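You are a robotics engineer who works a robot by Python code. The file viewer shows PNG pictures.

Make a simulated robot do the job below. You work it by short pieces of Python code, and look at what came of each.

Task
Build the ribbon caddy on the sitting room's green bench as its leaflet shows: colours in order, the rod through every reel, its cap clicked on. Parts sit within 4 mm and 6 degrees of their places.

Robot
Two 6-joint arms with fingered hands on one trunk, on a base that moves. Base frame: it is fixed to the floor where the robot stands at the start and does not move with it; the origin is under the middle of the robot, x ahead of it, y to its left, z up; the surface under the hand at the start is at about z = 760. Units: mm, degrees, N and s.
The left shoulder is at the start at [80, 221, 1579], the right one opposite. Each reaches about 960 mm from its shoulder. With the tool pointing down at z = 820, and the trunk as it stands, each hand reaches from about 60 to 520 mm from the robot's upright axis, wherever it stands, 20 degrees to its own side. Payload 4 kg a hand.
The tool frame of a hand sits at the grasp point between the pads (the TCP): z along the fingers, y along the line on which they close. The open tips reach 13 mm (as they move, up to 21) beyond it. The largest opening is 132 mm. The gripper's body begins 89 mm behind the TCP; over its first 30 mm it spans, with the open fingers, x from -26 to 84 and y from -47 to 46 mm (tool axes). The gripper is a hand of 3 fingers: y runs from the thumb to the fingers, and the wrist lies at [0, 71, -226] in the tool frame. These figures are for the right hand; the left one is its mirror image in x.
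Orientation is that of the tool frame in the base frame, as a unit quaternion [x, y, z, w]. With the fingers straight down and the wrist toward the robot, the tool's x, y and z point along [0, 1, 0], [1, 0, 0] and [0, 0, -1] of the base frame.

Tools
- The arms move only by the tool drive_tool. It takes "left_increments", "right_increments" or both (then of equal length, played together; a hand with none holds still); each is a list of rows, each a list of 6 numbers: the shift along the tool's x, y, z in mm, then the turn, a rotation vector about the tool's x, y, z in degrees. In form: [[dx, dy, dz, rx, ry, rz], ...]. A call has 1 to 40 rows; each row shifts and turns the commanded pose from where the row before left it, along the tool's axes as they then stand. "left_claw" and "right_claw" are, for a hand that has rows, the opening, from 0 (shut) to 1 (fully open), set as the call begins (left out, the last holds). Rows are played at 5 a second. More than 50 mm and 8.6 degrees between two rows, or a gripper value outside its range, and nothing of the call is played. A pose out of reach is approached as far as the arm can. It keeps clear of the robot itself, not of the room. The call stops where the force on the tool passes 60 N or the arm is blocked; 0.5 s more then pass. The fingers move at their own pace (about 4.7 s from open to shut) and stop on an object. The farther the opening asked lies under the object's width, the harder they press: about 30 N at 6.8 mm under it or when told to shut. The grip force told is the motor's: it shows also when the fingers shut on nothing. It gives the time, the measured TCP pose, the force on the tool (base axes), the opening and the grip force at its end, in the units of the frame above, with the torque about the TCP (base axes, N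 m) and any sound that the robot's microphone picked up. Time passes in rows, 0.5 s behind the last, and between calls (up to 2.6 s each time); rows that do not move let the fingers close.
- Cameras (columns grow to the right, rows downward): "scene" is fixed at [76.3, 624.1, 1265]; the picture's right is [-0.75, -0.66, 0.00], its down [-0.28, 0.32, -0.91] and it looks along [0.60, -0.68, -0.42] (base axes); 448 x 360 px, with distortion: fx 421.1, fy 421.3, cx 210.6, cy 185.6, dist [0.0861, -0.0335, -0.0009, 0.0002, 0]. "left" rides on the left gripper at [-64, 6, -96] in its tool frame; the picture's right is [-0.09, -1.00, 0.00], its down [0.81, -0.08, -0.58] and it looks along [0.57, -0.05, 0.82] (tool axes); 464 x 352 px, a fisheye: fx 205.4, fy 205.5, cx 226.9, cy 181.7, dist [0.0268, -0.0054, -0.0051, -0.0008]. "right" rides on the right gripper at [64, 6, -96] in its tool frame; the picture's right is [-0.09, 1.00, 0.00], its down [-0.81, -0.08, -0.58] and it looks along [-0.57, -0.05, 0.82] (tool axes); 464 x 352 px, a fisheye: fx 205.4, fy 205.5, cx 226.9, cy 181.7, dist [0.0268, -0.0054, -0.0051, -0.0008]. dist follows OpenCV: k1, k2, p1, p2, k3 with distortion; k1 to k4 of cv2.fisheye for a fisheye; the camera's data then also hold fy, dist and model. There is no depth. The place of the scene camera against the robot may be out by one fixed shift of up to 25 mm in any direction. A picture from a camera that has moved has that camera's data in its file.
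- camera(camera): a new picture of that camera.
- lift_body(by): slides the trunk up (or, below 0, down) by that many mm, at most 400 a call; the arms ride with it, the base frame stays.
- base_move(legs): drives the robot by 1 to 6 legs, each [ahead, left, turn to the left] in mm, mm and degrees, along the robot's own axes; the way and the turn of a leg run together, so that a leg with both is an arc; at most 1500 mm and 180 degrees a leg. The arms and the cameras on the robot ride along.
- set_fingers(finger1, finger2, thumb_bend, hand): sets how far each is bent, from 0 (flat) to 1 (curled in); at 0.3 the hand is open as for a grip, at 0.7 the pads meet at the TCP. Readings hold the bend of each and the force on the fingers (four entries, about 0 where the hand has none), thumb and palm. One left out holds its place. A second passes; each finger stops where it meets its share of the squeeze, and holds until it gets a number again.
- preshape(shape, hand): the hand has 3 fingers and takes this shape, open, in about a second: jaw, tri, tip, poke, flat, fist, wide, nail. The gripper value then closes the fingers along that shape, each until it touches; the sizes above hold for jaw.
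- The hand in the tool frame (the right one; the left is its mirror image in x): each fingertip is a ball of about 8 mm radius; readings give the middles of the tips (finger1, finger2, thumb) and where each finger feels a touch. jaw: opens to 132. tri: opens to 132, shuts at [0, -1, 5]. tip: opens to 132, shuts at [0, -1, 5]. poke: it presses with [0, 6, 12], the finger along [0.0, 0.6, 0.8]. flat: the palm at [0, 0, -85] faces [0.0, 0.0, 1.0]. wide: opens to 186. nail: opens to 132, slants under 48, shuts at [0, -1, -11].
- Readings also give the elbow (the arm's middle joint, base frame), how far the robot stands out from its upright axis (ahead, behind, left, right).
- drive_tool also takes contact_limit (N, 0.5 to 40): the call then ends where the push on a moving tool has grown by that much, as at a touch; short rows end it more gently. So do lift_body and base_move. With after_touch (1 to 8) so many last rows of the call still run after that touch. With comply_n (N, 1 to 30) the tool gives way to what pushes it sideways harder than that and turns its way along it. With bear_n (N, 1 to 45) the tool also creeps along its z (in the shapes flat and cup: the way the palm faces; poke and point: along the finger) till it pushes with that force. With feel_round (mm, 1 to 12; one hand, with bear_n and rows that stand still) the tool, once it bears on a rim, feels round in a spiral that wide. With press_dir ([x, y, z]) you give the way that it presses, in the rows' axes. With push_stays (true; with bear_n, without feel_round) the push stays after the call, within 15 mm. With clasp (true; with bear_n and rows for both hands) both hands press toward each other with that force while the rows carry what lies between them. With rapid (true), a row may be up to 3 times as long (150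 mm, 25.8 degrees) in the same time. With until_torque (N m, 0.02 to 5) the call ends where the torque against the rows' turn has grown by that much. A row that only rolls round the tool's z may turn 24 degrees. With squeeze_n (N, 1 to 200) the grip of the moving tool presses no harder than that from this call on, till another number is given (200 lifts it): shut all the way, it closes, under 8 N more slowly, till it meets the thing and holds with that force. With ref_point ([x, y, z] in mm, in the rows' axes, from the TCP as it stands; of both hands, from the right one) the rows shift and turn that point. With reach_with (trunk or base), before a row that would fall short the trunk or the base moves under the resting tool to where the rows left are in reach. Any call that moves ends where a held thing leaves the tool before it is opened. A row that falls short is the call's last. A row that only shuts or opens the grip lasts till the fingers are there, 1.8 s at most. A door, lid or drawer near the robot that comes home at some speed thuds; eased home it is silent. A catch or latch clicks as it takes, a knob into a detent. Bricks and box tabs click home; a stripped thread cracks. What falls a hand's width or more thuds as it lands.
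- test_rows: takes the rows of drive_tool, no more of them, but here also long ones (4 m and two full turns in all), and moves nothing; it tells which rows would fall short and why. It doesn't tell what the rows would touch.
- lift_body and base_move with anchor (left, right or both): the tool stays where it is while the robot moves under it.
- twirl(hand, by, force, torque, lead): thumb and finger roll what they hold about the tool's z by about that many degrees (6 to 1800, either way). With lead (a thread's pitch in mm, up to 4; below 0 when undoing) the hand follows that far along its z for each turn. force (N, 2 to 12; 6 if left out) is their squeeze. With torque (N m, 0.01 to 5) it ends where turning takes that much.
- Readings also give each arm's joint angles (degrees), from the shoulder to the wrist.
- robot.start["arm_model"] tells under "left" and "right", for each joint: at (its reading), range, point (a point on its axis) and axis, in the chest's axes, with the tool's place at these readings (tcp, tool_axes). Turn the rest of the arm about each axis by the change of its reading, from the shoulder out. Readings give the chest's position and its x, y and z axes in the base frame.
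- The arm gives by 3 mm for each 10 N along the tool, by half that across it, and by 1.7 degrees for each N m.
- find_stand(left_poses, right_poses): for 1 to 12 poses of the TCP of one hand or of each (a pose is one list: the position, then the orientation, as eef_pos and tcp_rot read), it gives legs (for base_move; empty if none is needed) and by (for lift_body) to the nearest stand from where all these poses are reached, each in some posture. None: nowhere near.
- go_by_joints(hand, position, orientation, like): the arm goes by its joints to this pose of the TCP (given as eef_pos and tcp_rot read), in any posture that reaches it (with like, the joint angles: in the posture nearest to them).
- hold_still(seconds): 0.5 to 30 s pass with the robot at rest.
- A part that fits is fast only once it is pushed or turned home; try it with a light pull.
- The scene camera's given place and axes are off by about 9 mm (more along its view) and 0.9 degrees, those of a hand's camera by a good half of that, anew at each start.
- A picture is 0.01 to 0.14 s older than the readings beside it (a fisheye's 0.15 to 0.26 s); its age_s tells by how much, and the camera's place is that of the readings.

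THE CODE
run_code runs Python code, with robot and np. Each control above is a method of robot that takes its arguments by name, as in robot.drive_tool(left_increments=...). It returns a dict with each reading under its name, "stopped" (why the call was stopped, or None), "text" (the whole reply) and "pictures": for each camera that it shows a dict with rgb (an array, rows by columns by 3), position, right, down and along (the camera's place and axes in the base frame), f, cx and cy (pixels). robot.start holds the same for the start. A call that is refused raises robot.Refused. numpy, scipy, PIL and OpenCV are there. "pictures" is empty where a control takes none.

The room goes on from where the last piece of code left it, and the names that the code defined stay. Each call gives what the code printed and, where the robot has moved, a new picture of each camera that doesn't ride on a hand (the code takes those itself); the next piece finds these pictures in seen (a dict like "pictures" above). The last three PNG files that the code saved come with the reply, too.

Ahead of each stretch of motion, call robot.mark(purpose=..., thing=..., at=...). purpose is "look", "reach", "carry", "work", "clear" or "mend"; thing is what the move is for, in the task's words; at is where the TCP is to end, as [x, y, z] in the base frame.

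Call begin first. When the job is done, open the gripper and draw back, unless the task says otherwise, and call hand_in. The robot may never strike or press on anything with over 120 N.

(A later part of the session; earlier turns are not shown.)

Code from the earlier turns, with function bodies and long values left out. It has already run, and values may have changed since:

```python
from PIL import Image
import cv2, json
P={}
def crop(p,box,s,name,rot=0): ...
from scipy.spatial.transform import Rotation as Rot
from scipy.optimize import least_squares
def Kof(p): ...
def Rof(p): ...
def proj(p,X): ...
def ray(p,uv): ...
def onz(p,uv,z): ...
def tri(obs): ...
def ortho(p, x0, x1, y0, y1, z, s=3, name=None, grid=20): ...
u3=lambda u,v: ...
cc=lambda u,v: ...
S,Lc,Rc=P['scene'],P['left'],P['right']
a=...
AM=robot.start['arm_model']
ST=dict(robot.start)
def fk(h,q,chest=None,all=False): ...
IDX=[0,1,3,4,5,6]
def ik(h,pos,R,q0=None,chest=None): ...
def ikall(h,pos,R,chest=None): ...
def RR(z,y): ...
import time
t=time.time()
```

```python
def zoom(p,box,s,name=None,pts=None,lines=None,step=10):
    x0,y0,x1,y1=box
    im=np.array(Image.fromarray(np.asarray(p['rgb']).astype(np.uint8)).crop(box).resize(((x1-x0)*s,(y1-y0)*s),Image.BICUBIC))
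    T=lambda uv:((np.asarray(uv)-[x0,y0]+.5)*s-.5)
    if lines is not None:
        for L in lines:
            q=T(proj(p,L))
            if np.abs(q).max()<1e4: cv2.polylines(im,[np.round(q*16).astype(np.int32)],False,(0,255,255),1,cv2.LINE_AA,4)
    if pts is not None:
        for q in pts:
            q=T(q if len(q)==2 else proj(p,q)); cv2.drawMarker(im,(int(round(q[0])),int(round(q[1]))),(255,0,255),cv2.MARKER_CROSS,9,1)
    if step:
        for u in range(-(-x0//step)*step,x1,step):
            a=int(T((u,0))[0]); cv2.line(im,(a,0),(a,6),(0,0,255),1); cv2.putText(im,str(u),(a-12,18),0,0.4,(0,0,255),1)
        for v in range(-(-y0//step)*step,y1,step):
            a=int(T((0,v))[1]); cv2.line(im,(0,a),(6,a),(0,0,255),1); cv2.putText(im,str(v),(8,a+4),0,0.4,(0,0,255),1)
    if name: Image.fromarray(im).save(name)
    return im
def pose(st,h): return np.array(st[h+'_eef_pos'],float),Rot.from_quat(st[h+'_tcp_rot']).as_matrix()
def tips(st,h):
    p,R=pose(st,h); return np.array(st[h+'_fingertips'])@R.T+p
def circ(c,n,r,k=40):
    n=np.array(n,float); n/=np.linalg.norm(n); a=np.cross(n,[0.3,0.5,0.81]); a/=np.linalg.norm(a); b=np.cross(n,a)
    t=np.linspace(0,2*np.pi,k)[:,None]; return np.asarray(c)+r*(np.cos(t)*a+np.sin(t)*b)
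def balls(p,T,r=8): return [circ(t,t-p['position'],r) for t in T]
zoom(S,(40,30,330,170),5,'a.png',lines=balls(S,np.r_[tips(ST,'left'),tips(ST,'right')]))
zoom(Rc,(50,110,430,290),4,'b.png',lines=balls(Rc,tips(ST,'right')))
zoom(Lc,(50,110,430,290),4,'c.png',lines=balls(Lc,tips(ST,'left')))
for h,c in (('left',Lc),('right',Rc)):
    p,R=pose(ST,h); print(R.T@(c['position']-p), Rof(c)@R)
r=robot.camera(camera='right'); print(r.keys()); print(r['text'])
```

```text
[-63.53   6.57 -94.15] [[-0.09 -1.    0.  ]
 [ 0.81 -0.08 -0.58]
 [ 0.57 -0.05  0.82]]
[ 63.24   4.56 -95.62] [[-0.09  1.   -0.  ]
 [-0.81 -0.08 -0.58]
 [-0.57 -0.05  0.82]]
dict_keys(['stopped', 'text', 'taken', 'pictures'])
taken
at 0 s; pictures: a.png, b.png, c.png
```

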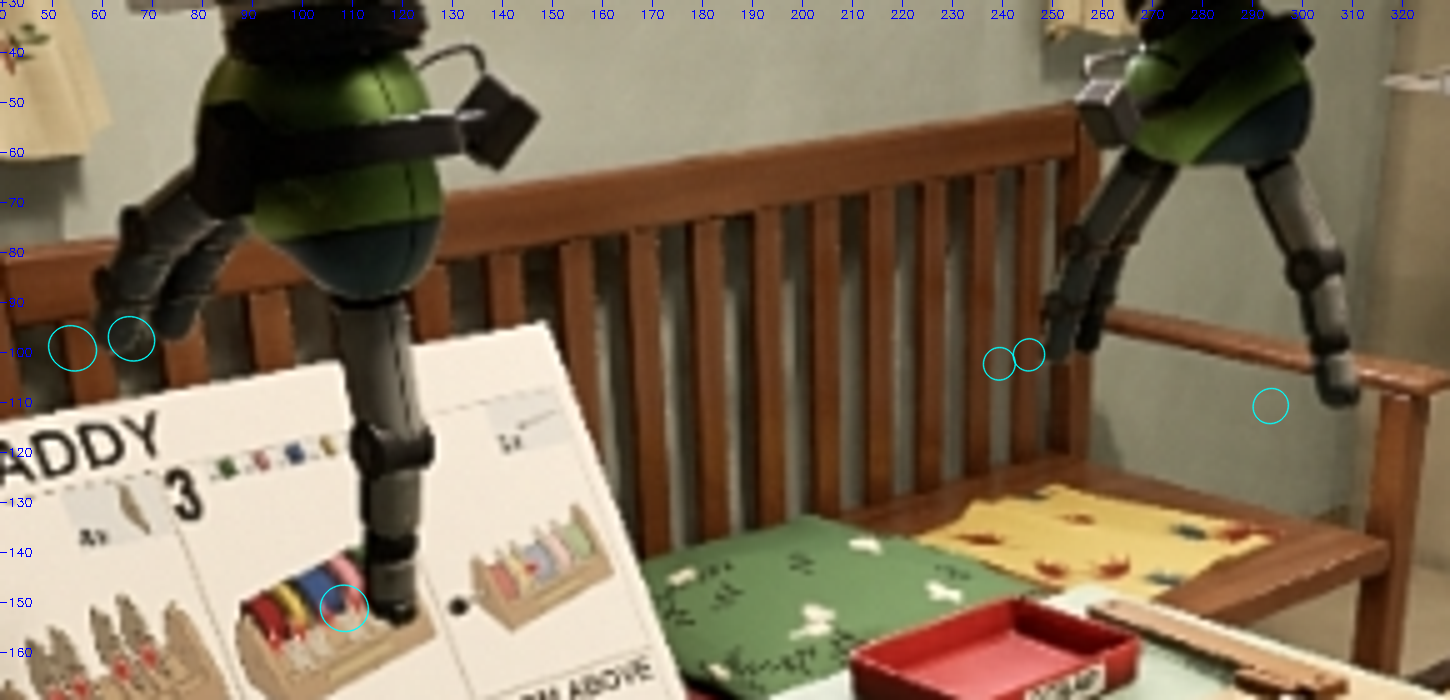

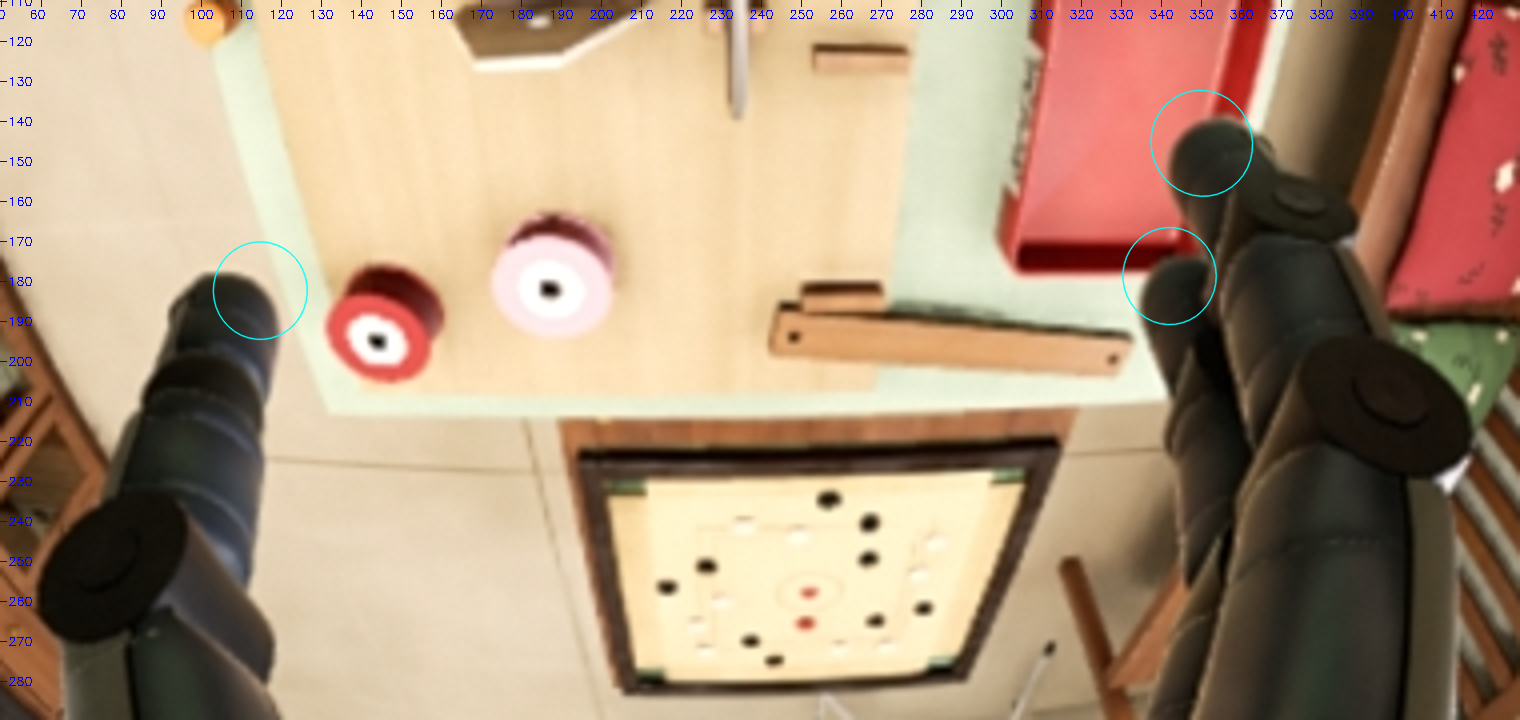

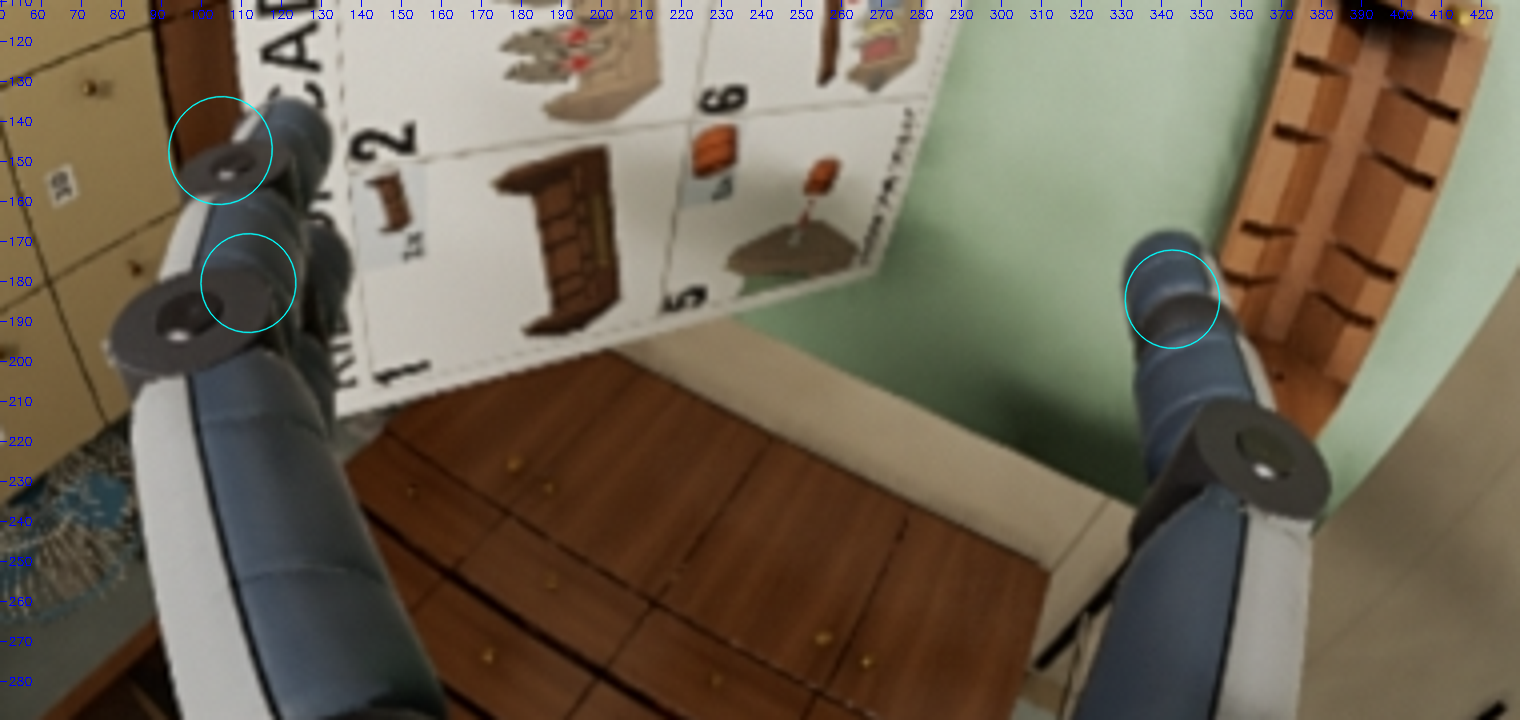

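```python
PIC={'s0':(S,'scene'),'l0':(Lc,'left'),'r0':(Rc,'right')}
CAL={'scene':np.zeros(6),'left':np.zeros(6),'right':np.zeros(6)}
def corr(p,cam,c=None):
    c=CAL[cam] if c is None else c
    R=Rof(p); q=dict(p)
    q['position']=np.asarray(p['position'],float)+R.T@c[:3]
    R2=Rot.from_rotvec(np.radians(c[3:])).as_matrix().T@R
    q['right'],q['down'],q['along']=R2
    return q
def C_(n): return corr(*PIC[n])
def blob(p,uv,r=4,sign=-1,it=3):
    g=np.asarray(p['rgb']).astype(float); g=((g/255)**2.2).mean(2)*sign
    u,v=uv; Y,X=np.mgrid[:g.shape[0],:g.shape[1]]
    for i in range(it):
        d=np.hypot(X-u,Y-v); m=d<=r; ring=(d>r-.7)&(d<r+.7)
        bg=np.median(g[ring]); w=np.clip(g-bg-.25*(g[m].max()-bg),0,None)*m
        u=(w*X).sum()/w.sum(); v=(w*Y).sum()/w.sum()
    return (u,v)
OBS={}  # name -> {pic:(u,v,sigma)}
def ob(n,pic,uv,sg=.7): OBS.setdefault(n,{})[pic]=(uv[0],uv[1],sg)
FIX=[]  # (pic, X, uv, sigma)
for n,a,b in [('green',(755,443),(357,231)),('red',(1076,288),(433,586)),('pink',(851,253),(563,547)),('blue',(118,286),(919,49))]:
    ob(n,'s0',blob(S,cc(*a),3),.4); ob(n,'r0',blob(Rc,u3(*b),5),.3)
ob('cap','s0',cc(989,500)); ob('cap','r0',u3(305,346))
ob('bc','s0',cc(628,707)); ob('bc','r0',u3(303,18),1.5)
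ob('hfar','s0',cc(435,97),1.5); ob('hfar','r0',blob(Rc,(328,199.4),3),.3)
ob('dowR','s0',(70+903/8-.5,220+93/8-.5)); ob('dowR','l0',u3(1249,344))
c8=lambda u,v:(70+(u+.5)/8-.5,220+(v+.5)/8-.5)
bb=lambda u,v:tuple(proj(Lc,np.array([800-v/3,450-u/3,790.])))
for n,a,b in [('s4n',(905,500),(729,803)),('s3n',(808,574),(637,810)),('s2n',(652,696),(505,819)),('s1n',(553,772),(429,825)),('s4f',(660,371),(713,572)),('s3f',(558,437),(622,578)),('s2f',(395,543),(489,587))]:
    ob(n,'s0',c8(*a)); ob(n,'l0',bb(*b))
aa=lambda u,v:((u+.5)/6-.5,90+(v+.5)/6-.5)
lb=lambda u,v:(100+(v+.5)/6-.5,(1319-u+.5)/6-.5)
for n,a,b in [('lf1',(563,562),(868,803)),('lf2',(277,652),(482,736)),('lf3',(250,920),(394,931)),('lf4',(84,1210),(250,1015)),('lf5',(897,662),(1235,1136)),('lf6',(700,912),(820,1178)),('lf7',(430,137),(908,75))]:
    ob(n,'s0',aa(*a)); ob(n,'l0',lb(*b))
def toolpose(p,cam):
    # tool pose from the reported camera place and the nominal mount
    R=Rof(p).T@MOUNT[cam][1]; return np.asarray(p['position'])-R@MOUNT[cam][0],R
def orth(M):
    u,s,vt=np.linalg.svd(M); return u@vt
Mr=orth(Rof(Rc)@pose(ST,'right')[1]); Ml=orth(Rof(Lc)@pose(ST,'left')[1])
print(Mr.round(4).tolist(),Ml.round(4).tolist())
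MOUNT={'right':(np.array([64,6,-96.]),Mr),'left':(np.array([-64,6,-96.]),Ml)}
TIP={'right':np.array([[12,74,5],[-12,74,5],[0,-75,4.]]),'left':np.array([[-12,74,5],[12,74,5],[0,-75,4.]])}
for h,pic,uvs,suv in [('right','r0',[(355,152.5),(346.5,186),(106.5,190.5)],[(251,99),(256.5,97.5),(307.5,107.5)]),('left','l0',[(120.5,146.5),(126.5,177),(341.5,179)],[(63.5,96.5),(75,94),(117.7,149.3)])]:
    p,R=toolpose(PIC[pic][0],h)
    for t,uv,s_ in zip(TIP[h],uvs,suv):
        FIX.append((pic,p+R@t,uv,1.2)); FIX.append(('s0',p+R@t,s_,.8))
PT={}; ZP={}
def BA(verbose=True):
    names=[n for n in OBS if len(OBS[n])>1]
    for n in names:
        PT[n]=tri([(C_(k),o[:2]) for k,o in OBS[n].items()])[0]
    cams=['scene','left','right']
    x0=np.r_[np.concatenate([CAL[c] for c in cams]),np.concatenate([PT[n] for n in names])]
    by={}
    for i,n in enumerate(names):
        for k,o in OBS[n].items(): by.setdefault(k,[]).append((i,o,n))
    lab=[]
    def f(x,L=None):
        c={k:x[6*i:6*i+6] for i,k in enumerate(cams)}; X=x[18:].reshape(-1,3); r=[]; cp={}
        for k in set(by)|{a[0] for a in FIX}: cp[k]=corr(PIC[k][0],PIC[k][1],c[PIC[k][1]])
        for k,l in by.items():
            o=np.array([a[1] for a in l]); e=proj(cp[k],X[[a[0] for a in l]])-o[:,:2]; r.append((e/o[:,2:]).ravel())
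            if L is not None: L+= [(k,a[2],ee,a[1][2]) for a,ee in zip(l,e)]
        for k,Xf,uv,sg in FIX:
            e=proj(cp[k],Xf)-uv; r.append(e/sg)
            if L is not None: L.append((k,'fix',e,sg))
        for n,(z,sg) in ZP.items():
            if n in names: r.append([(X[names.index(n),2]-z)/sg])
        r+= [c['scene']/[18,18,18,.9,.9,.9],c['left']/[5,5,6,.5,.5,.5],c['right']/[5,5,6,.5,.5,.5]]
        return np.concatenate(r)
    s=least_squares(f,x0,loss='soft_l1',f_scale=2,x_scale='jac')
    for i,k in enumerate(cams): CAL[k]=s.x[6*i:6*i+6]
    for i,n in enumerate(names): PT[n]=s.x[18+3*i:21+3*i]
    f(s.x,lab); sd=np.sqrt(np.diag(np.linalg.pinv(s.jac.T@s.jac)))
    for i,k in enumerate(cams): print(k,CAL[k],'+-',sd[6*i:6*i+6])
    print('rms',np.sqrt(np.mean(s.fun**2)))
    for k,n,e,sg in lab:
        if np.linalg.norm(e)>2.5*sg: print('  out',k,n,e)
    if verbose:
        for i,n in enumerate(names): print(n,PT[n],sd[18+3*i:21+3*i])
BA()
```

```text
[[-0.0938, 0.9956, -0.0007], [-0.8134, -0.077, -0.5766], [-0.5742, -0.0535, 0.817]] [[-0.0931, -0.9957, 0.0001], [0.8138, -0.0762, -0.5762], [0.5737, -0.0536, 0.8173]]
scene [-9.11  1.54 16.13 -0.15 -0.87 -0.27] +- [4.54 4.91 4.57 0.31 0.27 0.23]
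left [-5.33  1.72 -7.85 -0.05 -0.23  0.24] +- [1.27 0.95 0.95 0.36 0.35 0.28]
right [ 0.96 -4.98  8.49 -0.11 -0.16  0.11] +- [1.3  0.86 0.79 0.38 0.42 0.25]
rms 1.8955031805724263
  out s0 fix [11.4  -2.31]
  out s0 fix [-12.13   2.4 ]
green [ 484.87 -171.16  801.42] [1.61 1.94 1.88]
red [ 459.26 -396.17  797.  ] [1.83 3.25 2.29]
pink [ 553.14 -376.51  792.21] [1.59 3.11 2.42]
blue [ 760.48 -114.36  799.02] [1.37 1.56 2.15]
cap [ 417.4  -228.33  777.92] [2.17 2.71 2.55]
bc [453.86 -35.76 764.18] [2.56 3.31 2.84]
hfar [ 848.19 -470.89  768.38] [ 7.71 10.75 10.21]
dowR [571.3  166.07 858.31] [1.58 1.4  2.29]
s4n [530.45 207.89 790.4 ] [2.01 1.66 2.8 ]
s3n [528.08 239.19 790.58] [2.09 1.66 2.81]
s2n [524.83 284.86 789.65] [2.25 1.71 2.86]
s1n [522.95 311.42 789.31] [2.36 1.77 2.9 ]
s4f [608.47 212.4  789.27] [1.87 1.59 2.8 ]
s3f [606.59 243.72 789.29] [1.93 1.61 2.8 ]
s2f [603.85 289.82 789.01] [2.04 1.69 2.81]
lf1 [819.97 182.41 882.83] [2.27 1.44 2.8 ]
lf2 [829.21 283.21 881.89] [2.26 1.81 2.57]
lf3 [793.4  324.35 815.09] [2.32 2.05 2.93]
lf4 [768.41 398.58 760.11] [2.7  2.46 3.37]
lf5 [771.94  76.91 819.71] [2.25 2.04 3.3 ]
lf6 [754.16 186.97 768.4 ] [2.26 1.77 3.39]
lf7 [ 893.89  167.33 1018.37] [3.82 1.26 2.19]
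at 0 s; pictures: none, as the robot has not moved
```

```python
a,b=FIX[7],FIX[9]; FIX[7]=(a[0],a[1],b[2],a[3]); FIX[9]=(b[0],b[1],a[2],b[3])
BA()
s0,r0,l0=C_('s0'),C_('r0'),C_('l0')
# caddy model: origin at centre on the bench, ex toward the far side, ey along the rod to the left
cadobs=[('s0',c8(405,1046),lambda m:(-m['W'],m['L'],0)),('s0',c8(1075,512),lambda m:(-m['W'],-m['L'],0)),
('s0',c8(388,918),lambda m:(-m['W'],m['L'],m['h1'])),('s0',c8(1073,392),lambda m:(-m['W'],-m['L'],m['h1'])),('s0',c8(97,716),lambda m:(m['W'],m['L'],m['h1'])),
('s0',c8(440,885),lambda m:(-m['W'],m['L']-m['t'],m['h1'])),('s0',c8(1036,420),lambda m:(-m['W'],-m['L']+m['t'],m['h1'])),('s0',c8(760,290),lambda m:(m['W'],-m['L']+m['t'],m['h1'])),
('s0',c8(256,611),lambda m:(-m['w'],m['L'],m['H'])),('s0',c8(158,551),lambda m:(m['w'],m['L'],m['H'])),('s0',c8(309,581),lambda m:(-m['w'],m['L']-m['t'],m['H'])),
('s0',c8(841,127),lambda m:(m['w'],-m['L']+m['t'],m['H'])),('s0',c8(934,167),lambda m:(-m['w'],-m['L']+m['t'],m['H'])),('s0',c8(970,145),lambda m:(-m['w'],-m['L'],m['H'])),
('s0',c8(230,765),lambda m:(0,m['L'],m['hr'])),('s0',c8(892,308),lambda m:(0,-m['L']+m['t'],m['hr'])),
('s0',c8(223,506),lambda m:(0,m['L']-m['t']/2,m['hd'])),('s0',c8(903,91),lambda m:(0,-m['L']+m['t']/2,m['hd'])),
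('l0',bb(843,764),lambda m:(0,-m['L']+m['t']/2,m['hd'])),('l0',bb(301,738),lambda m:(0,m['L']-m['t'],m['hr'])),('l0',bb(858,535),lambda m:(m['W'],-m['L'],0)),('l0',bb(822,697),lambda m:(m['w'],-m['L']+m['t'],m['H'])),('l0',bb(333,842),lambda m:(-m['W'],m['L']-m['t'],m['h1']))]
CM=dict(x=565,y=260,z=760,a=3,W=43,L=100,t=12,h1=30,w=14,H=90,hr=45,hd=100)
def cad(v,m=None):
    m=CM if m is None else m
    return np.asarray(v,float)@Rot.from_euler('z',m['a'],degrees=True).as_matrix().T+[m['x'],m['y'],m['z']]
def fitcad():
    ks=list(CM); cp={k:C_(k) for k,_,_ in cadobs}
    f=lambda x:np.concatenate([proj(cp[k],cad(g(dict(zip(ks,x))),dict(zip(ks,x))))-uv for k,uv,g in cadobs])
    s=least_squares(f,[CM[k] for k in ks]); CM.update(zip(ks,s.x)); print({k:round(float(v),1) for k,v in CM.items()},np.sqrt(np.mean(s.fun**2)))
fitcad()
REEL={n:PT[n].copy() for n in ['red','pink','green','blue']}
REEL['yellow']=onz(s0,blob(S,cc(391,599),3),780)
print(REEL)
Z0={'red':764,'pink':764,'green':764,'blue':760,'yellow':760}
L=[]
for n,c in REEL.items(): L+=[circ(c,[0,0,1],28),circ([c[0],c[1],Z0[n]],[0,0,1],28)]
zoom(s0,(190,145,400,260),7,'a.png',lines=L)
zoom(r0,(90,0,340,215),5,'b.png',lines=L)
```

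```text
scene [-9.15  0.9  15.35 -0.2  -0.87 -0.3 ] +- [4.48 4.86 3.27 0.3  0.26 0.2 ]
left [-5.31  1.67 -7.84 -0.08 -0.25  0.23] +- [1.26 0.93 0.94 0.35 0.34 0.28]
right [ 0.96 -4.99  8.49 -0.12 -0.17  0.09] +- [1.3  0.85 0.79 0.37 0.42 0.24]
rms 0.3659167076303168
green [ 484.74 -171.23  801.32] [1.49 1.92 1.8 ]
red [ 459.12 -396.38  796.88] [1.75 3.14 2.22]
pink [ 553.06 -376.71  792.02] [1.56 3.02 2.32]
blue [ 760.52 -114.31  798.68] [1.36 1.55 1.89]
cap [ 417.21 -228.46  777.82] [2.02 2.66 2.48]
bc [453.66 -35.79 764.07] [2.4  3.31 2.76]
hfar [ 848.63 -471.56  767.64] [ 7.67 10.69 10.13]
dowR [571.35 166.13 858.15] [1.55 1.4  2.08]
s4n [530.44 207.98 790.15] [1.96 1.64 2.47]
s3n [528.06 239.3  790.33] [2.05 1.62 2.48]
s2n [524.81 285.01 789.4 ] [2.2  1.62 2.52]
s1n [522.92 311.59 789.06] [2.3  1.64 2.57]
s4f [608.5  212.53 788.98] [1.84 1.54 2.44]
s3f [606.62 243.87 789.01] [1.9  1.52 2.43]
s2f [603.87 290.02 788.73] [2.02 1.53 2.44]
lf1 [820.23 182.56 882.48] [2.08 1.34 2.44]
lf2 [829.46 283.5  881.57] [2.07 1.48 2.18]
lf3 [793.59 324.68 814.73] [2.22 1.64 2.48]
lf4 [768.55 399.   759.71] [2.64 1.89 2.89]
lf5 [772.14  76.95 819.32] [2.12 2.02 2.97]
lf6 [754.33 187.13 767.96] [2.16 1.68 2.93]
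lf7 [ 894.45  167.43 1018.06] [3.31 1.21 1.9 ]
{'x': 565.3, 'y': 259.8, 'z': 758.4, 'a': 3.9, 'W': 43.5, 'L': 100.2, 't': 11.9, 'h1': 31.7, 'w': 14.4, 'H': 87.7, 'hr': 44.2, 'hd': 100.5} 0.30526947249138503
{'red': array([ 459.12, -396.38,  796.88]), 'pink': array([ 553.06, -376.71,  792.02]), 'green': array([ 484.74, -171.23,  801.32]), 'blue': array([ 760.52, -114.31,  798.68]), 'yellow': array([540.02, -16.05, 780.  ])}
at 0 s; pictures: a.png, b.png
```

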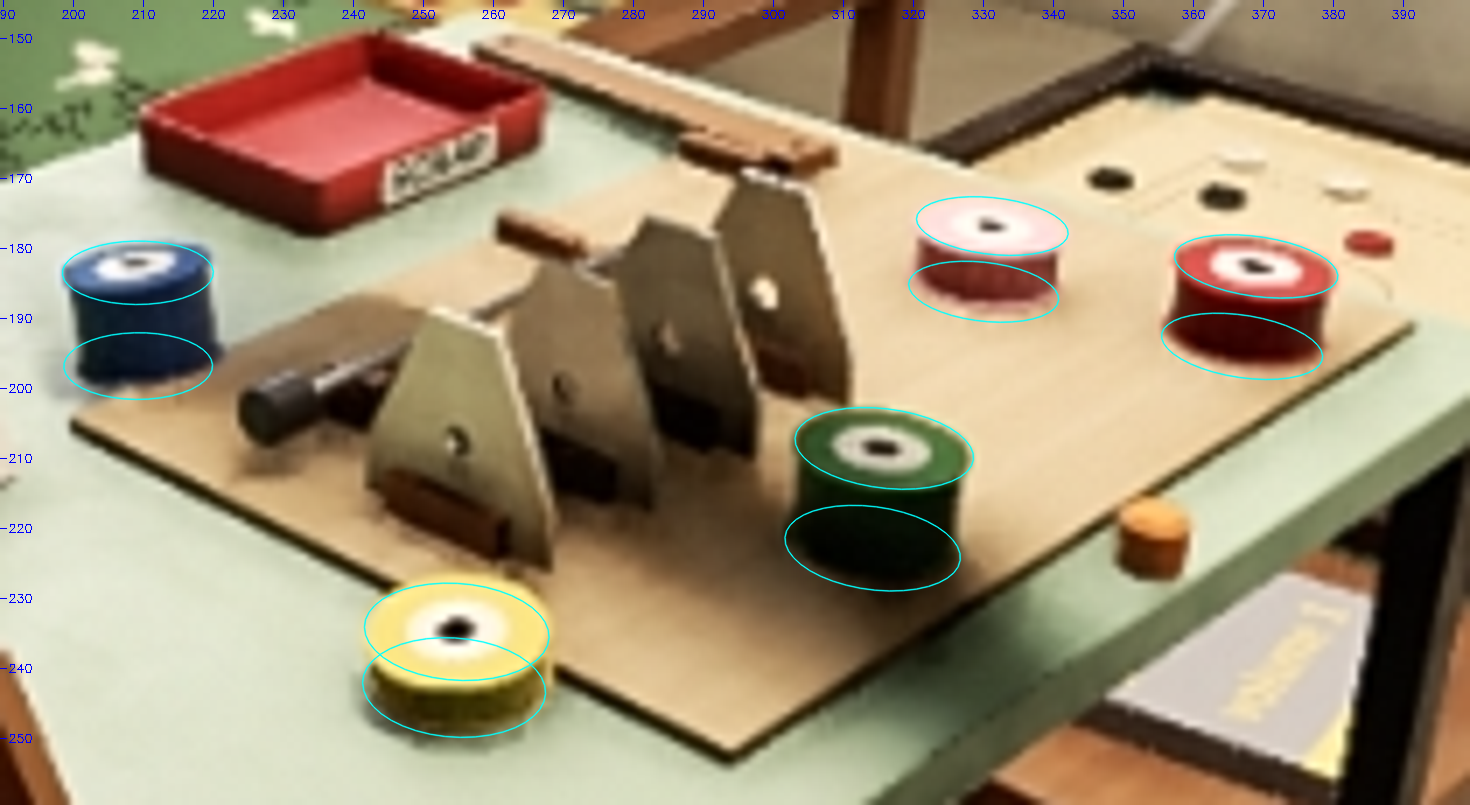

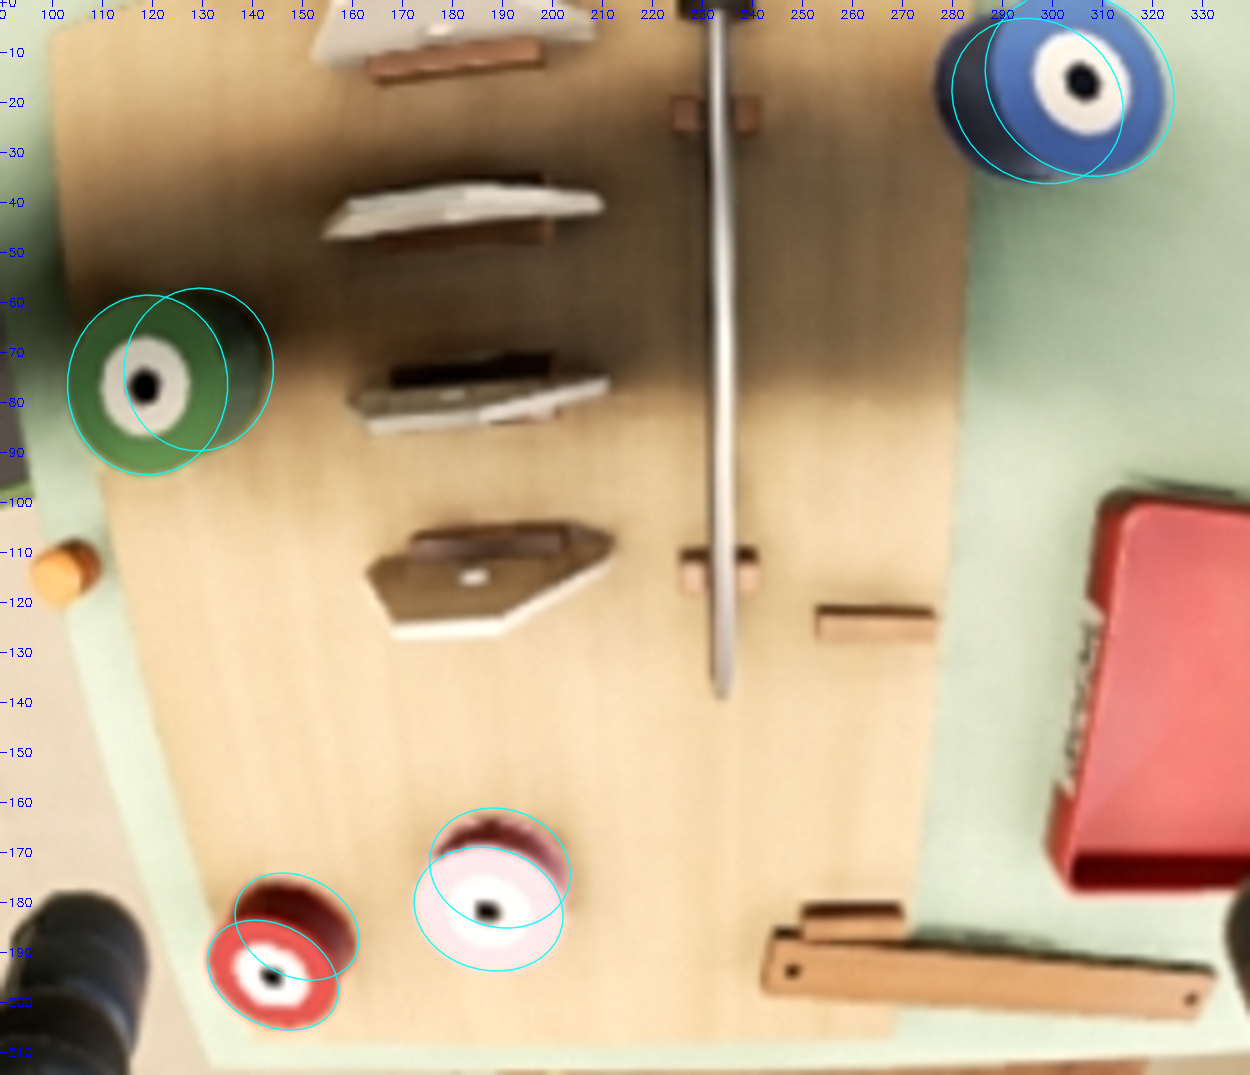

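```python
def Rz(a): return Rot.from_euler('z',a,degrees=True).as_matrix()
def Rx(a): return Rot.from_euler('x',a,degrees=True).as_matrix()
def Ry(a): return Rot.from_euler('y',a,degrees=True).as_matrix()
def rv(v,a):
    v=np.array(v,float); return Rot.from_rotvec(v/np.linalg.norm(v)*np.radians(a)).as_matrix()
R0=RR([0,0,-1],[1,0,0])
# fast IK (damped Newton) in the chest frame
def _fkj(h,q):
    m=AM[h]; Rm=np.eye(3); t=np.zeros(3); A=[];Pp=[]
    for i in IDX:
        p=np.array(m['point'][i]); a=np.array(m['axis'][i]); a=a/np.linalg.norm(a); A.append(Rm@a); Pp.append(Rm@p+t)
        Ri=cv2.Rodrigues(a*np.radians(q[i]-m['at'][i]))[0]
        t=Rm@(p-Ri@p)+t; Rm=Rm@Ri
    return Rm@np.array(m['tcp'])+t, Rm@np.array(m['tool_axes']).T, np.array(A), np.array(Pp)
def fik(h,pos,R,stand,q0):
    Cm=Rz(stand[2]); c=np.array([stand[0],stand[1],stand[3]])+Cm@[7,0,0]
    pos=Cm.T@(np.asarray(pos)-c); R=Cm.T@R; q=np.array(q0,float)
    for it in range(40):
        p,Rr,A,Pp=_fkj(h,q); e=np.r_[pos-p,300*cv2.Rodrigues(R@Rr.T)[0].ravel()]
        if np.linalg.norm(e)<.2: break
        J=np.r_[np.cross(A,p-Pp).T,300*A.T]; d=np.degrees(np.linalg.solve(J.T@J+50*np.eye(6),J.T@e)); d*=min(1,25/np.abs(d).max()); q[IDX]+=d
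        q[3]=max(q[3],13)
    if np.linalg.norm(e)>1: return q,-99
    if q[5]>0 and q0[5]<0: return q,-98
    for i in (4,6): q[i]=(q[i]+180)%360-180
    rg=np.array(AM[h]['range'])[IDX].copy(); rg[2,0]=15
    return q,float(np.minimum(q[IDX]-rg[:,0],rg[:,1]-q[IDX]).min())
def best(h,pos,R,stand):
    b=None
    for j5,j7 in ((0,0),(50,90),(-50,-90)):
        r=fik(h,pos,R,stand,[0,30,0,60,j5,-80,j7])
        if b is None or r[1]>b[1]: b=r
        if r[1]>-90: break
    return b
Rdiv=RR([0,0,-1],[0,-1,0])
def Rpick(phi,a): return Rz(phi+90)@Rx(-(90-a))@R0
def Rplace(a): return Rz(4)@Rx(a)@R0
for stand in [(0,150,0,1480),(60,150,0,1480),(60,150,0,1400),(60,220,0,1480),(60,220,0,1400),(60,280,0,1450)]:
    print(stand)
    for n,p,R in [('rack4',(573,-245,840),Rz(-4)@Rdiv),('rack1up',(585,-80,940),Rz(-4)@Rdiv),('slot1',(562,314,845),Rz(4)@Rdiv),('slot4up',(569,210,940),Rz(4)@Rdiv),('red',(560,332,815),Rplace(48)),('greenup',(570,190,900),Rplace(48)),('cap',(572,140,805),Rplace(65)),('handle',(755,-455,772),Rz(-11)@Rdiv)]:
        q,m=best('right',p,R,stand); print('  ',n,q.round(),round(m))
    for n,c in REEL.items():
        print('  ',n,[(phi,round(best('right',[c[0],c[1],780],Rpick(phi,48),stand)[1])) for phi in range(-150,121,30)])
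```

```text
(0, 150, 0, 1480)
   rack4 [ 27.  29.   0.  49.  36. -95.  65.] 20
   rack1up [   9.   20.    0.   81.   41. -101.   93.] 14
   slot1 [-33.  39.   0.  33.  42. -58. 100.] 18
   slot4up [-23.  25.   0.  73.  38. -84. 110.] 31
   red [-24.  64.   0.  13.  49. -77. -28.] -99
   greenup [ -10.   47.    0.   13.   41. -104.  -19.] -99
   cap [ -1.  56.   0.  13.  42. -96. -49.] -99
   handle [ 35.  84.   0.  13.  44. -57.  35.] -99
   red [(-150, -99), (-120, -99), (-90, 7), (-60, 40), (-30, 55), (0, 54), (30, 18), (60, 2), (90, -99), (120, -99)]
   pink [(-150, -99), (-120, -99), (-90, -99), (-60, 11), (-30, 39), (0, 43), (30, 15), (60, -99), (90, -99), (120, -99)]
   green [(-150, -99), (-120, -99), (-90, 10), (-60, 15), (-30, 38), (0, 52), (30, 29), (60, 20), (90, 38), (120, -99)]
   blue [(-150, -99), (-120, -99), (-90, -99), (-60, -99), (-30, -99), (0, -99), (30, -99), (60, -99), (90, -99), (120, -99)]
   yellow [(-150, -99), (-120, -99), (-90, -99), (-60, -99), (-30, 24), (0, 50), (30, 58), (60, -2), (90, 28), (120, -99)]
(60, 150, 0, 1480)
   rack4 [  30.   18.    0.   66.   36. -102.   66.] 13
   rack1up [  10.   10.    0.   94.   41. -105.   94.] 10
   slot1 [-37.  26.   0.  56.  38. -63. 110.] 41
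   slot4up [-26.  16.   0.  86.  37. -86. 115.] 29
   red [-26.  49.   0.  13.  50. -85. -20.] -99
   greenup [ -11.   25.    0.   53.   46. -117.   -5.] -2
   cap [ -1.  47.   0.  13.  42. -98. -48.] -99
   handle [ 37.  76.   0.  13.  39. -63.  39.] -99
   red [(-150, -99), (-120, -99), (-90, 19), (-60, 42), (-30, 58), (0, 26), (30, 21), (60, 23), (90, -99), (120, -99)]
   pink [(-150, -99), (-120, -99), (-90, -99), (-60, 36), (-30, 51), (0, 53), (30, 13), (60, -99), (90, -99), (120, -99)]
   green [(-150, -99), (-120, 6), (-90, 1), (-60, 13), (-30, 37), (0, 44), (30, 3), (60, 25), (90, 41), (120, 28)]
   blue [(-150, -99), (-120, -99), (-90, -99), (-60, -99), (-30, -99), (0, 17), (30, 24), (60, -99), (90, -99), (120, -99)]
   yellow [(-150, -99), (-120, -99), (-90, -99), (-60, 7), (-30, 19), (0, 46), (30, 50), (60, -6), (90, 27), (120, 34)]
(60, 150, 0, 1400)
   rack4 [  30.   17.    0.   81.   39. -113.   75.] 2
   rack1up [  10.   13.    0.  103.   44. -114.  104.] 1
   slot1 [-36.  23.   0.  72.  34. -75. 120.] 40
   slot4up [-26.  18.   0.  96.  37. -96. 122.] 19
   red [ -26.   35.    0.   36.   52. -101.   -1.] 14
   greenup [ -11.   22.    0.   71.   53. -127.    9.] -12
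   cap [  -1.   35.    0.   22.   46. -113.  -33.] 2
   handle [ 37.  82.   0.  13.  38. -65.  41.] -99
   red [(-150, -99), (-120, -5), (-90, 8), (-60, 34), (-30, 52), (0, 35), (30, 4), (60, 28), (90, 23), (120, -99)]
   pink [(-150, -99), (-120, -99), (-90, 8), (-60, 28), (-30, 59), (0, 60), (30, -7), (60, 24), (90, -99), (120, -99)]
   green [(-150, -13), (-120, -17), (-90, -13), (-60, 3), (-30, 30), (0, 39), (30, 21), (60, 10), (90, 28), (120, 18)]
   blue [(-150, -99), (-120, -99), (-90, -99), (-60, -99), (-30, 26), (0, 48), (30, 51), (60, -7), (90, -99), (120, -99)]
   yellow [(-150, -99), (-120, -3), (-90, -13), (-60, -8), (-30, 10), (0, 39), (30, 45), (60, 12), (90, 12), (120, 31)]
(60, 220, 0, 1480)
   rack4 [  36.   26.    0.   54.   34. -102.   58.] 13
   rack1up [  19.   13.    0.   90.   41. -110.   87.] 5
   slot1 [-30.  18.   0.  67.  38. -70. 107.] 45
   slot4up [-18.  12.   0.  92.  39. -92. 109.] 23
   red [-19.  41.   0.  13.  45. -94. -19.] -99
   greenup [  -3.   23.    0.   56.   42. -123.  -10.] -8
   cap [   7.   49.    0.   13.   35. -100.  -52.] -99
   handle [ 41.  83.   0.  13.  38. -60.  34.] -99
   red [(-150, -99), (-120, -99), (-90, 23), (-60, 47), (-30, 54), (0, 6), (30, 30), (60, -99), (90, -99), (120, -99)]
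   pink [(-150, -99), (-120, -99), (-90, -99), (-60, 27), (-30, 43), (0, 42), (30, 22), (60, -99), (90, -99), (120, -99)]
   green [(-150, -99), (-120, -99), (-90, 6), (-60, 21), (-30, 50), (0, 47), (30, 2), (60, 30), (90, 36), (120, -99)]
   blue [(-150, -99), (-120, -99), (-90, -99), (-60, -99), (-30, -99), (0, 17), (30, 16), (60, -99), (90, -99), (120, -99)]
   yellow [(-150, -99), (-120, -99), (-90, -99), (-60, 9), (-30, 26), (0, 52), (30, 50), (60, 9), (90, 33), (120, 26)]
(60, 220, 0, 1400)
   rack4 [  36.   24.    0.   71.   36. -114.   67.] 1
   rack1up [  19.   16.    0.  100.   45. -119.   97.] -4
   slot1 [-30.  17.   0.  82.  36. -81. 116.] 34
   slot4up [ -18.   15.    0.  102.   40. -102.  117.] 13
   red [ -19.   27.    0.   49.   49. -110.   -1.] 5
   greenup [  -3.   21.    0.   74.   50. -133.    4.] -18
   cap [   6.   38.    0.   16.   39. -115.  -41.] 0
   handle [ 41.  67.   0.  13.  31. -89.  54.] -99
   red [(-150, -99), (-120, 4), (-90, 16), (-60, 42), (-30, 57), (0, 23), (30, 9), (60, 30), (90, -99), (120, -99)]
   pink [(-150, -99), (-120, -99), (-90, 16), (-60, 36), (-30, 64), (0, 50), (30, 0), (60, 18), (90, -99), (120, -99)]
   green [(-150, -11), (-120, -15), (-90, -7), (-60, 12), (-30, 43), (0, 42), (30, 0), (60, 16), (90, 31), (120, 15)]
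   blue [(-150, -99), (-120, -99), (-90, -99), (-60, -99), (-30, 29), (0, 47), (30, 47), (60, 5), (90, -99), (120, -99)]
   yellow [(-150, -99), (-120, -9), (-90, -13), (-60, -3), (-30, 18), (0, 47), (30, 45), (60, -7), (90, 19), (120, 29)]
(60, 280, 0, 1450)
   rack4 [  41.   33.    0.   48.   32. -105.   55.] 10
   rack1up [  26.   17.    0.   89.   42. -117.   84.] -2
   slot1 [-23.  13.   0.  80.  38. -80. 107.] 35
   slot4up [ -11.   10.    0.   99.   41. -101.  107.] 14
   red [ -12.   29.    0.   36.   43. -107.  -13.] 8
   greenup [   4.   22.    0.   64.   40. -132.  -11.] -17
   cap [  13.   51.    0.   13.   30. -104.  -54.] -99
   handle [ 44.  85.   0.  13.  34. -64.  37.] -99
   red [(-150, -99), (-120, -99), (-90, 21), (-60, 47), (-30, 52), (0, 4), (30, 22), (60, -99), (90, -99), (120, -99)]
   pink [(-150, -99), (-120, -99), (-90, -99), (-60, 28), (-30, 43), (0, 35), (30, 7), (60, -99), (90, -99), (120, -99)]
   green [(-150, -99), (-120, 1), (-90, 6), (-60, 25), (-30, 52), (0, 50), (30, 2), (60, 28), (90, 32), (120, -99)]
   blue [(-150, -99), (-120, -99), (-90, -99), (-60, -99), (-30, -99), (0, 28), (30, 23), (60, -99), (90, -99), (120, -99)]
   yellow [(-150, -99), (-120, -99), (-90, -1), (-60, 8), (-30, 31), (0, 49), (30, 47), (60, 11), (90, 33), (120, 29)]
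at 0 s; pictures: none, as the robot has not moved
```

```python
SK=np.degrees(np.arctan2(12,70))
def Rplace2(a,g=0,sk=SK): return Rz(CM['a'])@Ry(-g)@Rx(a)@R0@Rz(sk)
print(Rplace2(48)@np.array([12,70,0])/71)
for stand in [(60,150,0,1440),(60,150,0,1400),(60,100,0,1400),(60,100,0,1360),(40,100,15,1420),(40,100,15,1390),(30,60,25,1420),(30,60,25,1390)]:
  for a,g in ((45,0),(45,10),(40,10)):
    print(stand,a,g,[[round(best('right',cad([0,ey,z]),Rplace2(a,g),stand)[1]) for z in (65,130)] for ey in (72,0,-70)])
```

```text
[1.   0.07 0.  ]
(60, 150, 0, 1440) 45 0 [[-99, 9], [11, 2], [4, -5]]
(60, 150, 0, 1440) 45 10 [[22, 13], [14, 5], [7, -2]]
(60, 150, 0, 1440) 40 10 [[21, 12], [13, 5], [7, -2]]
(60, 150, 0, 1400) 45 0 [[13, 5], [5, -3], [-2, -10]]
(60, 150, 0, 1400) 45 10 [[16, 8], [8, 1], [1, -6]]
(60, 150, 0, 1400) 40 10 [[15, 8], [8, 0], [1, -6]]
(60, 100, 0, 1400) 45 0 [[8, 11], [10, 3], [3, -4]]
(60, 100, 0, 1400) 45 10 [[22, 14], [14, 6], [6, -1]]
(60, 100, 0, 1400) 40 10 [[21, 13], [13, 6], [6, -1]]
(60, 100, 0, 1360) 45 0 [[13, 7], [5, -1], [-2, -8]]
(60, 100, 0, 1360) 45 10 [[17, 10], [9, 2], [2, -5]]
(60, 100, 0, 1360) 40 10 [[16, 9], [8, 1], [1, -5]]
(40, 100, 15, 1420) 45 0 [[16, 9], [8, 1], [1, -6]]
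(40, 100, 15, 1420) 45 10 [[20, 13], [12, 5], [5, -2]]
(40, 100, 15, 1420) 40 10 [[19, 12], [12, 4], [5, -3]]
(40, 100, 15, 1390) 45 0 [[12, 6], [5, -2], [-3, -9]]
(40, 100, 15, 1390) 45 10 [[16, 10], [9, 2], [2, -5]]
(40, 100, 15, 1390) 40 10 [[16, 9], [8, 1], [1, -6]]
(30, 60, 25, 1420) 45 0 [[17, 10], [9, 3], [2, -5]]
(30, 60, 25, 1420) 45 10 [[21, 14], [14, 7], [6, -1]]
(30, 60, 25, 1420) 40 10 [[21, 13], [13, 6], [6, -1]]
(30, 60, 25, 1390) 45 0 [[14, 8], [6, 0], [-2, -8]]
(30, 60, 25, 1390) 45 10 [[18, 11], [10, 4], [3, -4]]
(30, 60, 25, 1390) 40 10 [[17, 10], [10, 3], [3, -4]]
at 0 s; pictures: none, as the robot has not moved
```

```python
for stand in [(60,-100,0,1450),(60,-50,0,1400),(60,50,0,1400),(60,150,0,1400)]:
  for a,g in ((45,0),):
    print(stand,a,g)
    for ey in (72,-70):
        for z in (65,130):
            q,m=best('left',cad([0,ey,z]),Rplace2(a,g,0)@Rz(180-SK),stand); print('   ',ey,z,q.round(),round(m))
  for n,c in REEL.items():
        print('  ',n,[(phi,round(best('left',[c[0],c[1],780],Rpick(phi,48)@Rz(180-SK),stand)[1])) for phi in range(-150,121,30)])
for stand in [(60,100,0,1440),(60,100,0,1470),(60,60,0,1440),(60,60,0,1400),(90,100,0,1440),(90,60,0,1440)]:
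  for a,g in ((45,0),(45,10),(45,20)):
    print(stand,a,g,[[round(best('right',cad([0,ey,z]),Rplace2(a,g),stand)[1]) for z in (70,130)] for ey in (72,0,-70)])
```

```text
(60, -100, 0, 1450) 45 0
    72 65 [   6.   -1.    0.   80.  -61.  -43. -157.] 15
    72 130 [   6.   -3.    0.   93.  -52.  -49. -170.] 2
    -70 65 [ -16.    3.    0.   76.  -64.  -62. -144.] 28
    -70 130 [ -16.    1.    0.   89.  -60.  -67. -155.] 17
   red [(-150, -99), (-120, 7), (-90, 41), (-60, 36), (-30, -99), (0, -99), (30, -99), (60, -99), (90, -99), (120, -99)]
   pink [(-150, -99), (-120, -99), (-90, 26), (-60, 24), (-30, -99), (0, -99), (30, -99), (60, -99), (90, -99), (120, -99)]
   green [(-150, 28), (-120, 1), (-90, 39), (-60, 56), (-30, 39), (0, 16), (30, 7), (60, -99), (90, -99), (120, -99)]
   blue [(-150, -99), (-120, -99), (-90, -99), (-60, 17), (-30, 14), (0, -99), (30, -99), (60, -99), (90, -99), (120, -99)]
   yellow [(-150, 28), (-120, 21), (-90, -8), (-60, 52), (-30, 52), (0, 30), (30, 10), (60, 3), (90, -99), (120, -99)]
(60, -50, 0, 1400) 45 0
    72 65 [  -2.   -3.    0.   91.  -57.  -54. -161.] 11
    72 130 [  -2.   -3.    0.  102.  -51.  -61. -172.] 0
    -70 65 [ -23.    3.    0.   84.  -62.  -72. -149.] 23
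    -70 130 [ -23.    3.    0.   95.  -59.  -77. -159.] 13
   red [(-150, -99), (-120, 23), (-90, 43), (-60, 36), (-30, -99), (0, -99), (30, -99), (60, -99), (90, -99), (120, -99)]
   pink [(-150, -99), (-120, -99), (-90, 30), (-60, 26), (-30, -99), (0, -99), (30, -99), (60, -99), (90, -99), (120, -99)]
   green [(-150, 17), (-120, -3), (-90, 55), (-60, 55), (-30, 31), (0, 9), (30, 0), (60, -99), (90, -99), (120, -99)]
   blue [(-150, -99), (-120, -99), (-90, -99), (-60, 31), (-30, 27), (0, -99), (30, -99), (60, -99), (90, -99), (120, -99)]
   yellow [(-150, 30), (-120, 8), (-90, 10), (-60, 49), (-30, 50), (0, 20), (30, 0), (60, -6), (90, -99), (120, -99)]
(60, 50, 0, 1400) 45 0
    72 65 [ -17.   -0.    0.   88.  -61.  -67. -152.] 20
    72 130 [ -17.   -1.    0.   99.  -57.  -73. -162.] 10
    -70 65 [ -34.   11.    0.   74.  -63.  -81. -141.] 31
    -70 130 [ -34.   10.    0.   86.  -61.  -87. -151.] 21
   red [(-150, -99), (-120, -99), (-90, -99), (-60, -99), (-30, -99), (0, -99), (30, -99), (60, -99), (90, -99), (120, -99)]
   pink [(-150, -99), (-120, -99), (-90, -99), (-60, -99), (-30, -99), (0, -99), (30, -99), (60, -99), (90, -99), (120, -99)]
   green [(-150, 16), (-120, 9), (-90, 59), (-60, 48), (-30, 29), (0, 15), (30, -99), (60, -99), (90, -99), (120, -99)]
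   blue [(-150, -99), (-120, -99), (-90, -99), (-60, -99), (-30, -99), (0, -99), (30, -99), (60, -99), (90, -99), (120, -99)]
   yellow [(-150, 25), (-120, -3), (-90, 33), (-60, 56), (-30, 40), (0, 15), (30, 2), (60, -99), (90, -99), (120, -99)]
(60, 150, 0, 1400) 45 0
    72 65 [ -30.    6.    0.   80.  -62.  -79. -144.] 28
    72 130 [ -30.    5.    0.   92.  -61.  -84. -154.] 18
    -70 65 [ -44.   23.    0.   57.  -62.  -87. -132.] 28
    -70 130 [ -44.   21.    0.   71.  -62.  -93. -143.] 22
   red [(-150, -99), (-120, -99), (-90, -99), (-60, -99), (-30, -99), (0, -99), (30, -99), (60, -99), (90, -99), (120, -99)]
   pink [(-150, -99), (-120, -99), (-90, -99), (-60, -99), (-30, -99), (0, -99), (30, -99), (60, -99), (90, -99), (120, -99)]
   green [(-150, -99), (-120, 16), (-90, 45), (-60, 41), (-30, 9), (0, -99), (30, -99), (60, -99), (90, -99), (120, -99)]
   blue [(-150, -99), (-120, -99), (-90, -99), (-60, -99), (-30, -99), (0, -99), (30, -99), (60, -99), (90, -99), (120, -99)]
   yellow [(-150, 19), (-120, -4), (-90, 56), (-60, 59), (-30, 35), (0, 16), (30, -99), (60, -99), (90, -99), (120, -99)]
(60, 100, 0, 1440) 45 0 [[-99, 16], [8, 7], [8, 0]]
(60, 100, 0, 1440) 45 10 [[13, 18], [19, 11], [11, 3]]
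(60, 100, 0, 1440) 45 20 [[30, 23], [23, 15], [16, 8]]
(60, 100, 0, 1470) 45 0 [[-99, -1], [-99, 11], [-99, 3]]
(60, 100, 0, 1470) 45 10 [[-99, 22], [16, 14], [16, 7]]
(60, 100, 0, 1470) 45 20 [[16, 27], [28, 19], [21, 12]]
(60, 60, 0, 1440) 45 0 [[-99, 0], [-99, 12], [14, 4]]
(60, 60, 0, 1440) 45 10 [[-99, 23], [21, 15], [15, 8]]
(60, 60, 0, 1440) 45 20 [[18, 27], [28, 19], [20, 12]]
(60, 60, 0, 1400) 45 0 [[-99, 16], [15, 7], [6, 0]]
(60, 60, 0, 1400) 45 10 [[19, 18], [17, 10], [10, 3]]
(60, 60, 0, 1400) 45 20 [[30, 22], [22, 15], [15, 8]]
(90, 100, 0, 1440) 45 0 [[5, 14], [14, 6], [6, -1]]
(90, 100, 0, 1440) 45 10 [[26, 18], [17, 10], [10, 3]]
(90, 100, 0, 1440) 45 20 [[30, 23], [23, 15], [16, 8]]
(90, 60, 0, 1440) 45 0 [[-99, 19], [17, 11], [10, 3]]
(90, 60, 0, 1440) 45 10 [[15, 22], [22, 14], [14, 7]]
(90, 60, 0, 1440) 45 20 [[30, 27], [27, 19], [20, 12]]
at 0 s; pictures: none, as the robot has not moved
```

```python
LOG=[]
def upd(r,show=True,hs=('right',)):
    for k,v in r.items():
        if k not in('pictures',): ST[k]=v
    LOG.append(r['text'])
    if show:
        t=r['text'].split('\n')
        keep=[l for l in t if not l.startswith(('left_','right_','stands','chest axes','trunk')) or (l.startswith(hs) and not any(w in l for w in('elbow','shape')))]
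        print('\n'.join(keep))
    return r
NP=[0]; PST={}
def snap(*cams):
    NP[0]+=1; out=[]
    for c in cams:
        p=robot.camera(camera=c)['pictures'][c]; n=c[0]+str(NP[0]); PIC[n]=(p,c); PST[n]=dict(ST); out.append(n)
    print('pics',out); return out
def full(n,name,s=3,**k):
    p=C_(n); h,w=np.asarray(p['rgb']).shape[:2]; return zoom(p,(0,0,w,h),s,name,step=20,**k)
robot.mark(purpose='reach',thing='first divider',at=[702,-151,1012])
upd(robot.base_move(legs=[[60,80,0]]),hs=('left','right'))
a=snap('left','right','scene')
full(a[0],'a.png'); full(a[1],'b.png')
for n,h in zip(a,('left','right')):
    p,R=toolpose(PIC[n][0],h); p2,R2=pose(ST,h); print(p,p2-p,np.degrees(Rot.from_matrix(R2@R.T).as_rotvec()))
```

```text
clock: 2.1
left_eef_pos: [786.7, 298.7, 1048.6]
left_tcp_rot: [0.685, 0.685, 0.175, 0.174]
left_wrist_force: [0.3, -1.0, -0.2]
left_ft_torque: [0.04, -0.01, -0.03]
left_grip_width: 131.5
left_grasp_force: 0.0
left_bend: [0.3, 0.3, 0.3]
left_finger forces: [0.0, 0.1, 0.1, 0.0, 0.1, 0.0]
left_fingertips: [[-12.2, 74.3, 4.8], [11.4, 74.5, 4.3], [-0.1, -75.0, 3.3]]
left_joint angles: [0.0, 36.6, 0.0, 56.7, 0.0, -104.6, 0.0]
right_eef_pos: [700.6, -153.2, 1010.7]
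right_tcp_rot: [0.706, 0.708, 0.0, -0.001]
right_wrist_force: [-0.6, -0.4, 0.7]
right_ft_torque: [0.02, -0.02, -0.01]
right_grip_width: 132.0
right_grasp_force: 0.0
right_bend: [0.3, 0.3, 0.3]
right_finger forces: [0.1, 0.0, 0.1, 0.0, 0.1, 0.1]
right_fingertips: [[11.9, 74.1, 5.4], [-12.2, 73.6, 5.2], [-0.2, -75.3, 4.0]]
right_joint angles: [0.9, 48.4, 0.0, 27.5, -0.6, -115.9, -1.0]
robot x, y, heading: [61.9, 77.1, 0.0]
chest position: [63.3, 75.4, 1578.5]
pics ['l1', 'r1', 's1']
[ 787.73  298.92 1049.23] [-1.03 -0.22 -0.63] [ 0.06 -0.03  0.02]
[ 699.76 -155.3  1011.2 ] [ 0.84  2.1  -0.5 ] [-0.11 -0.04  0.01]
at 2 s; pictures: scene, a.png, b.png
```

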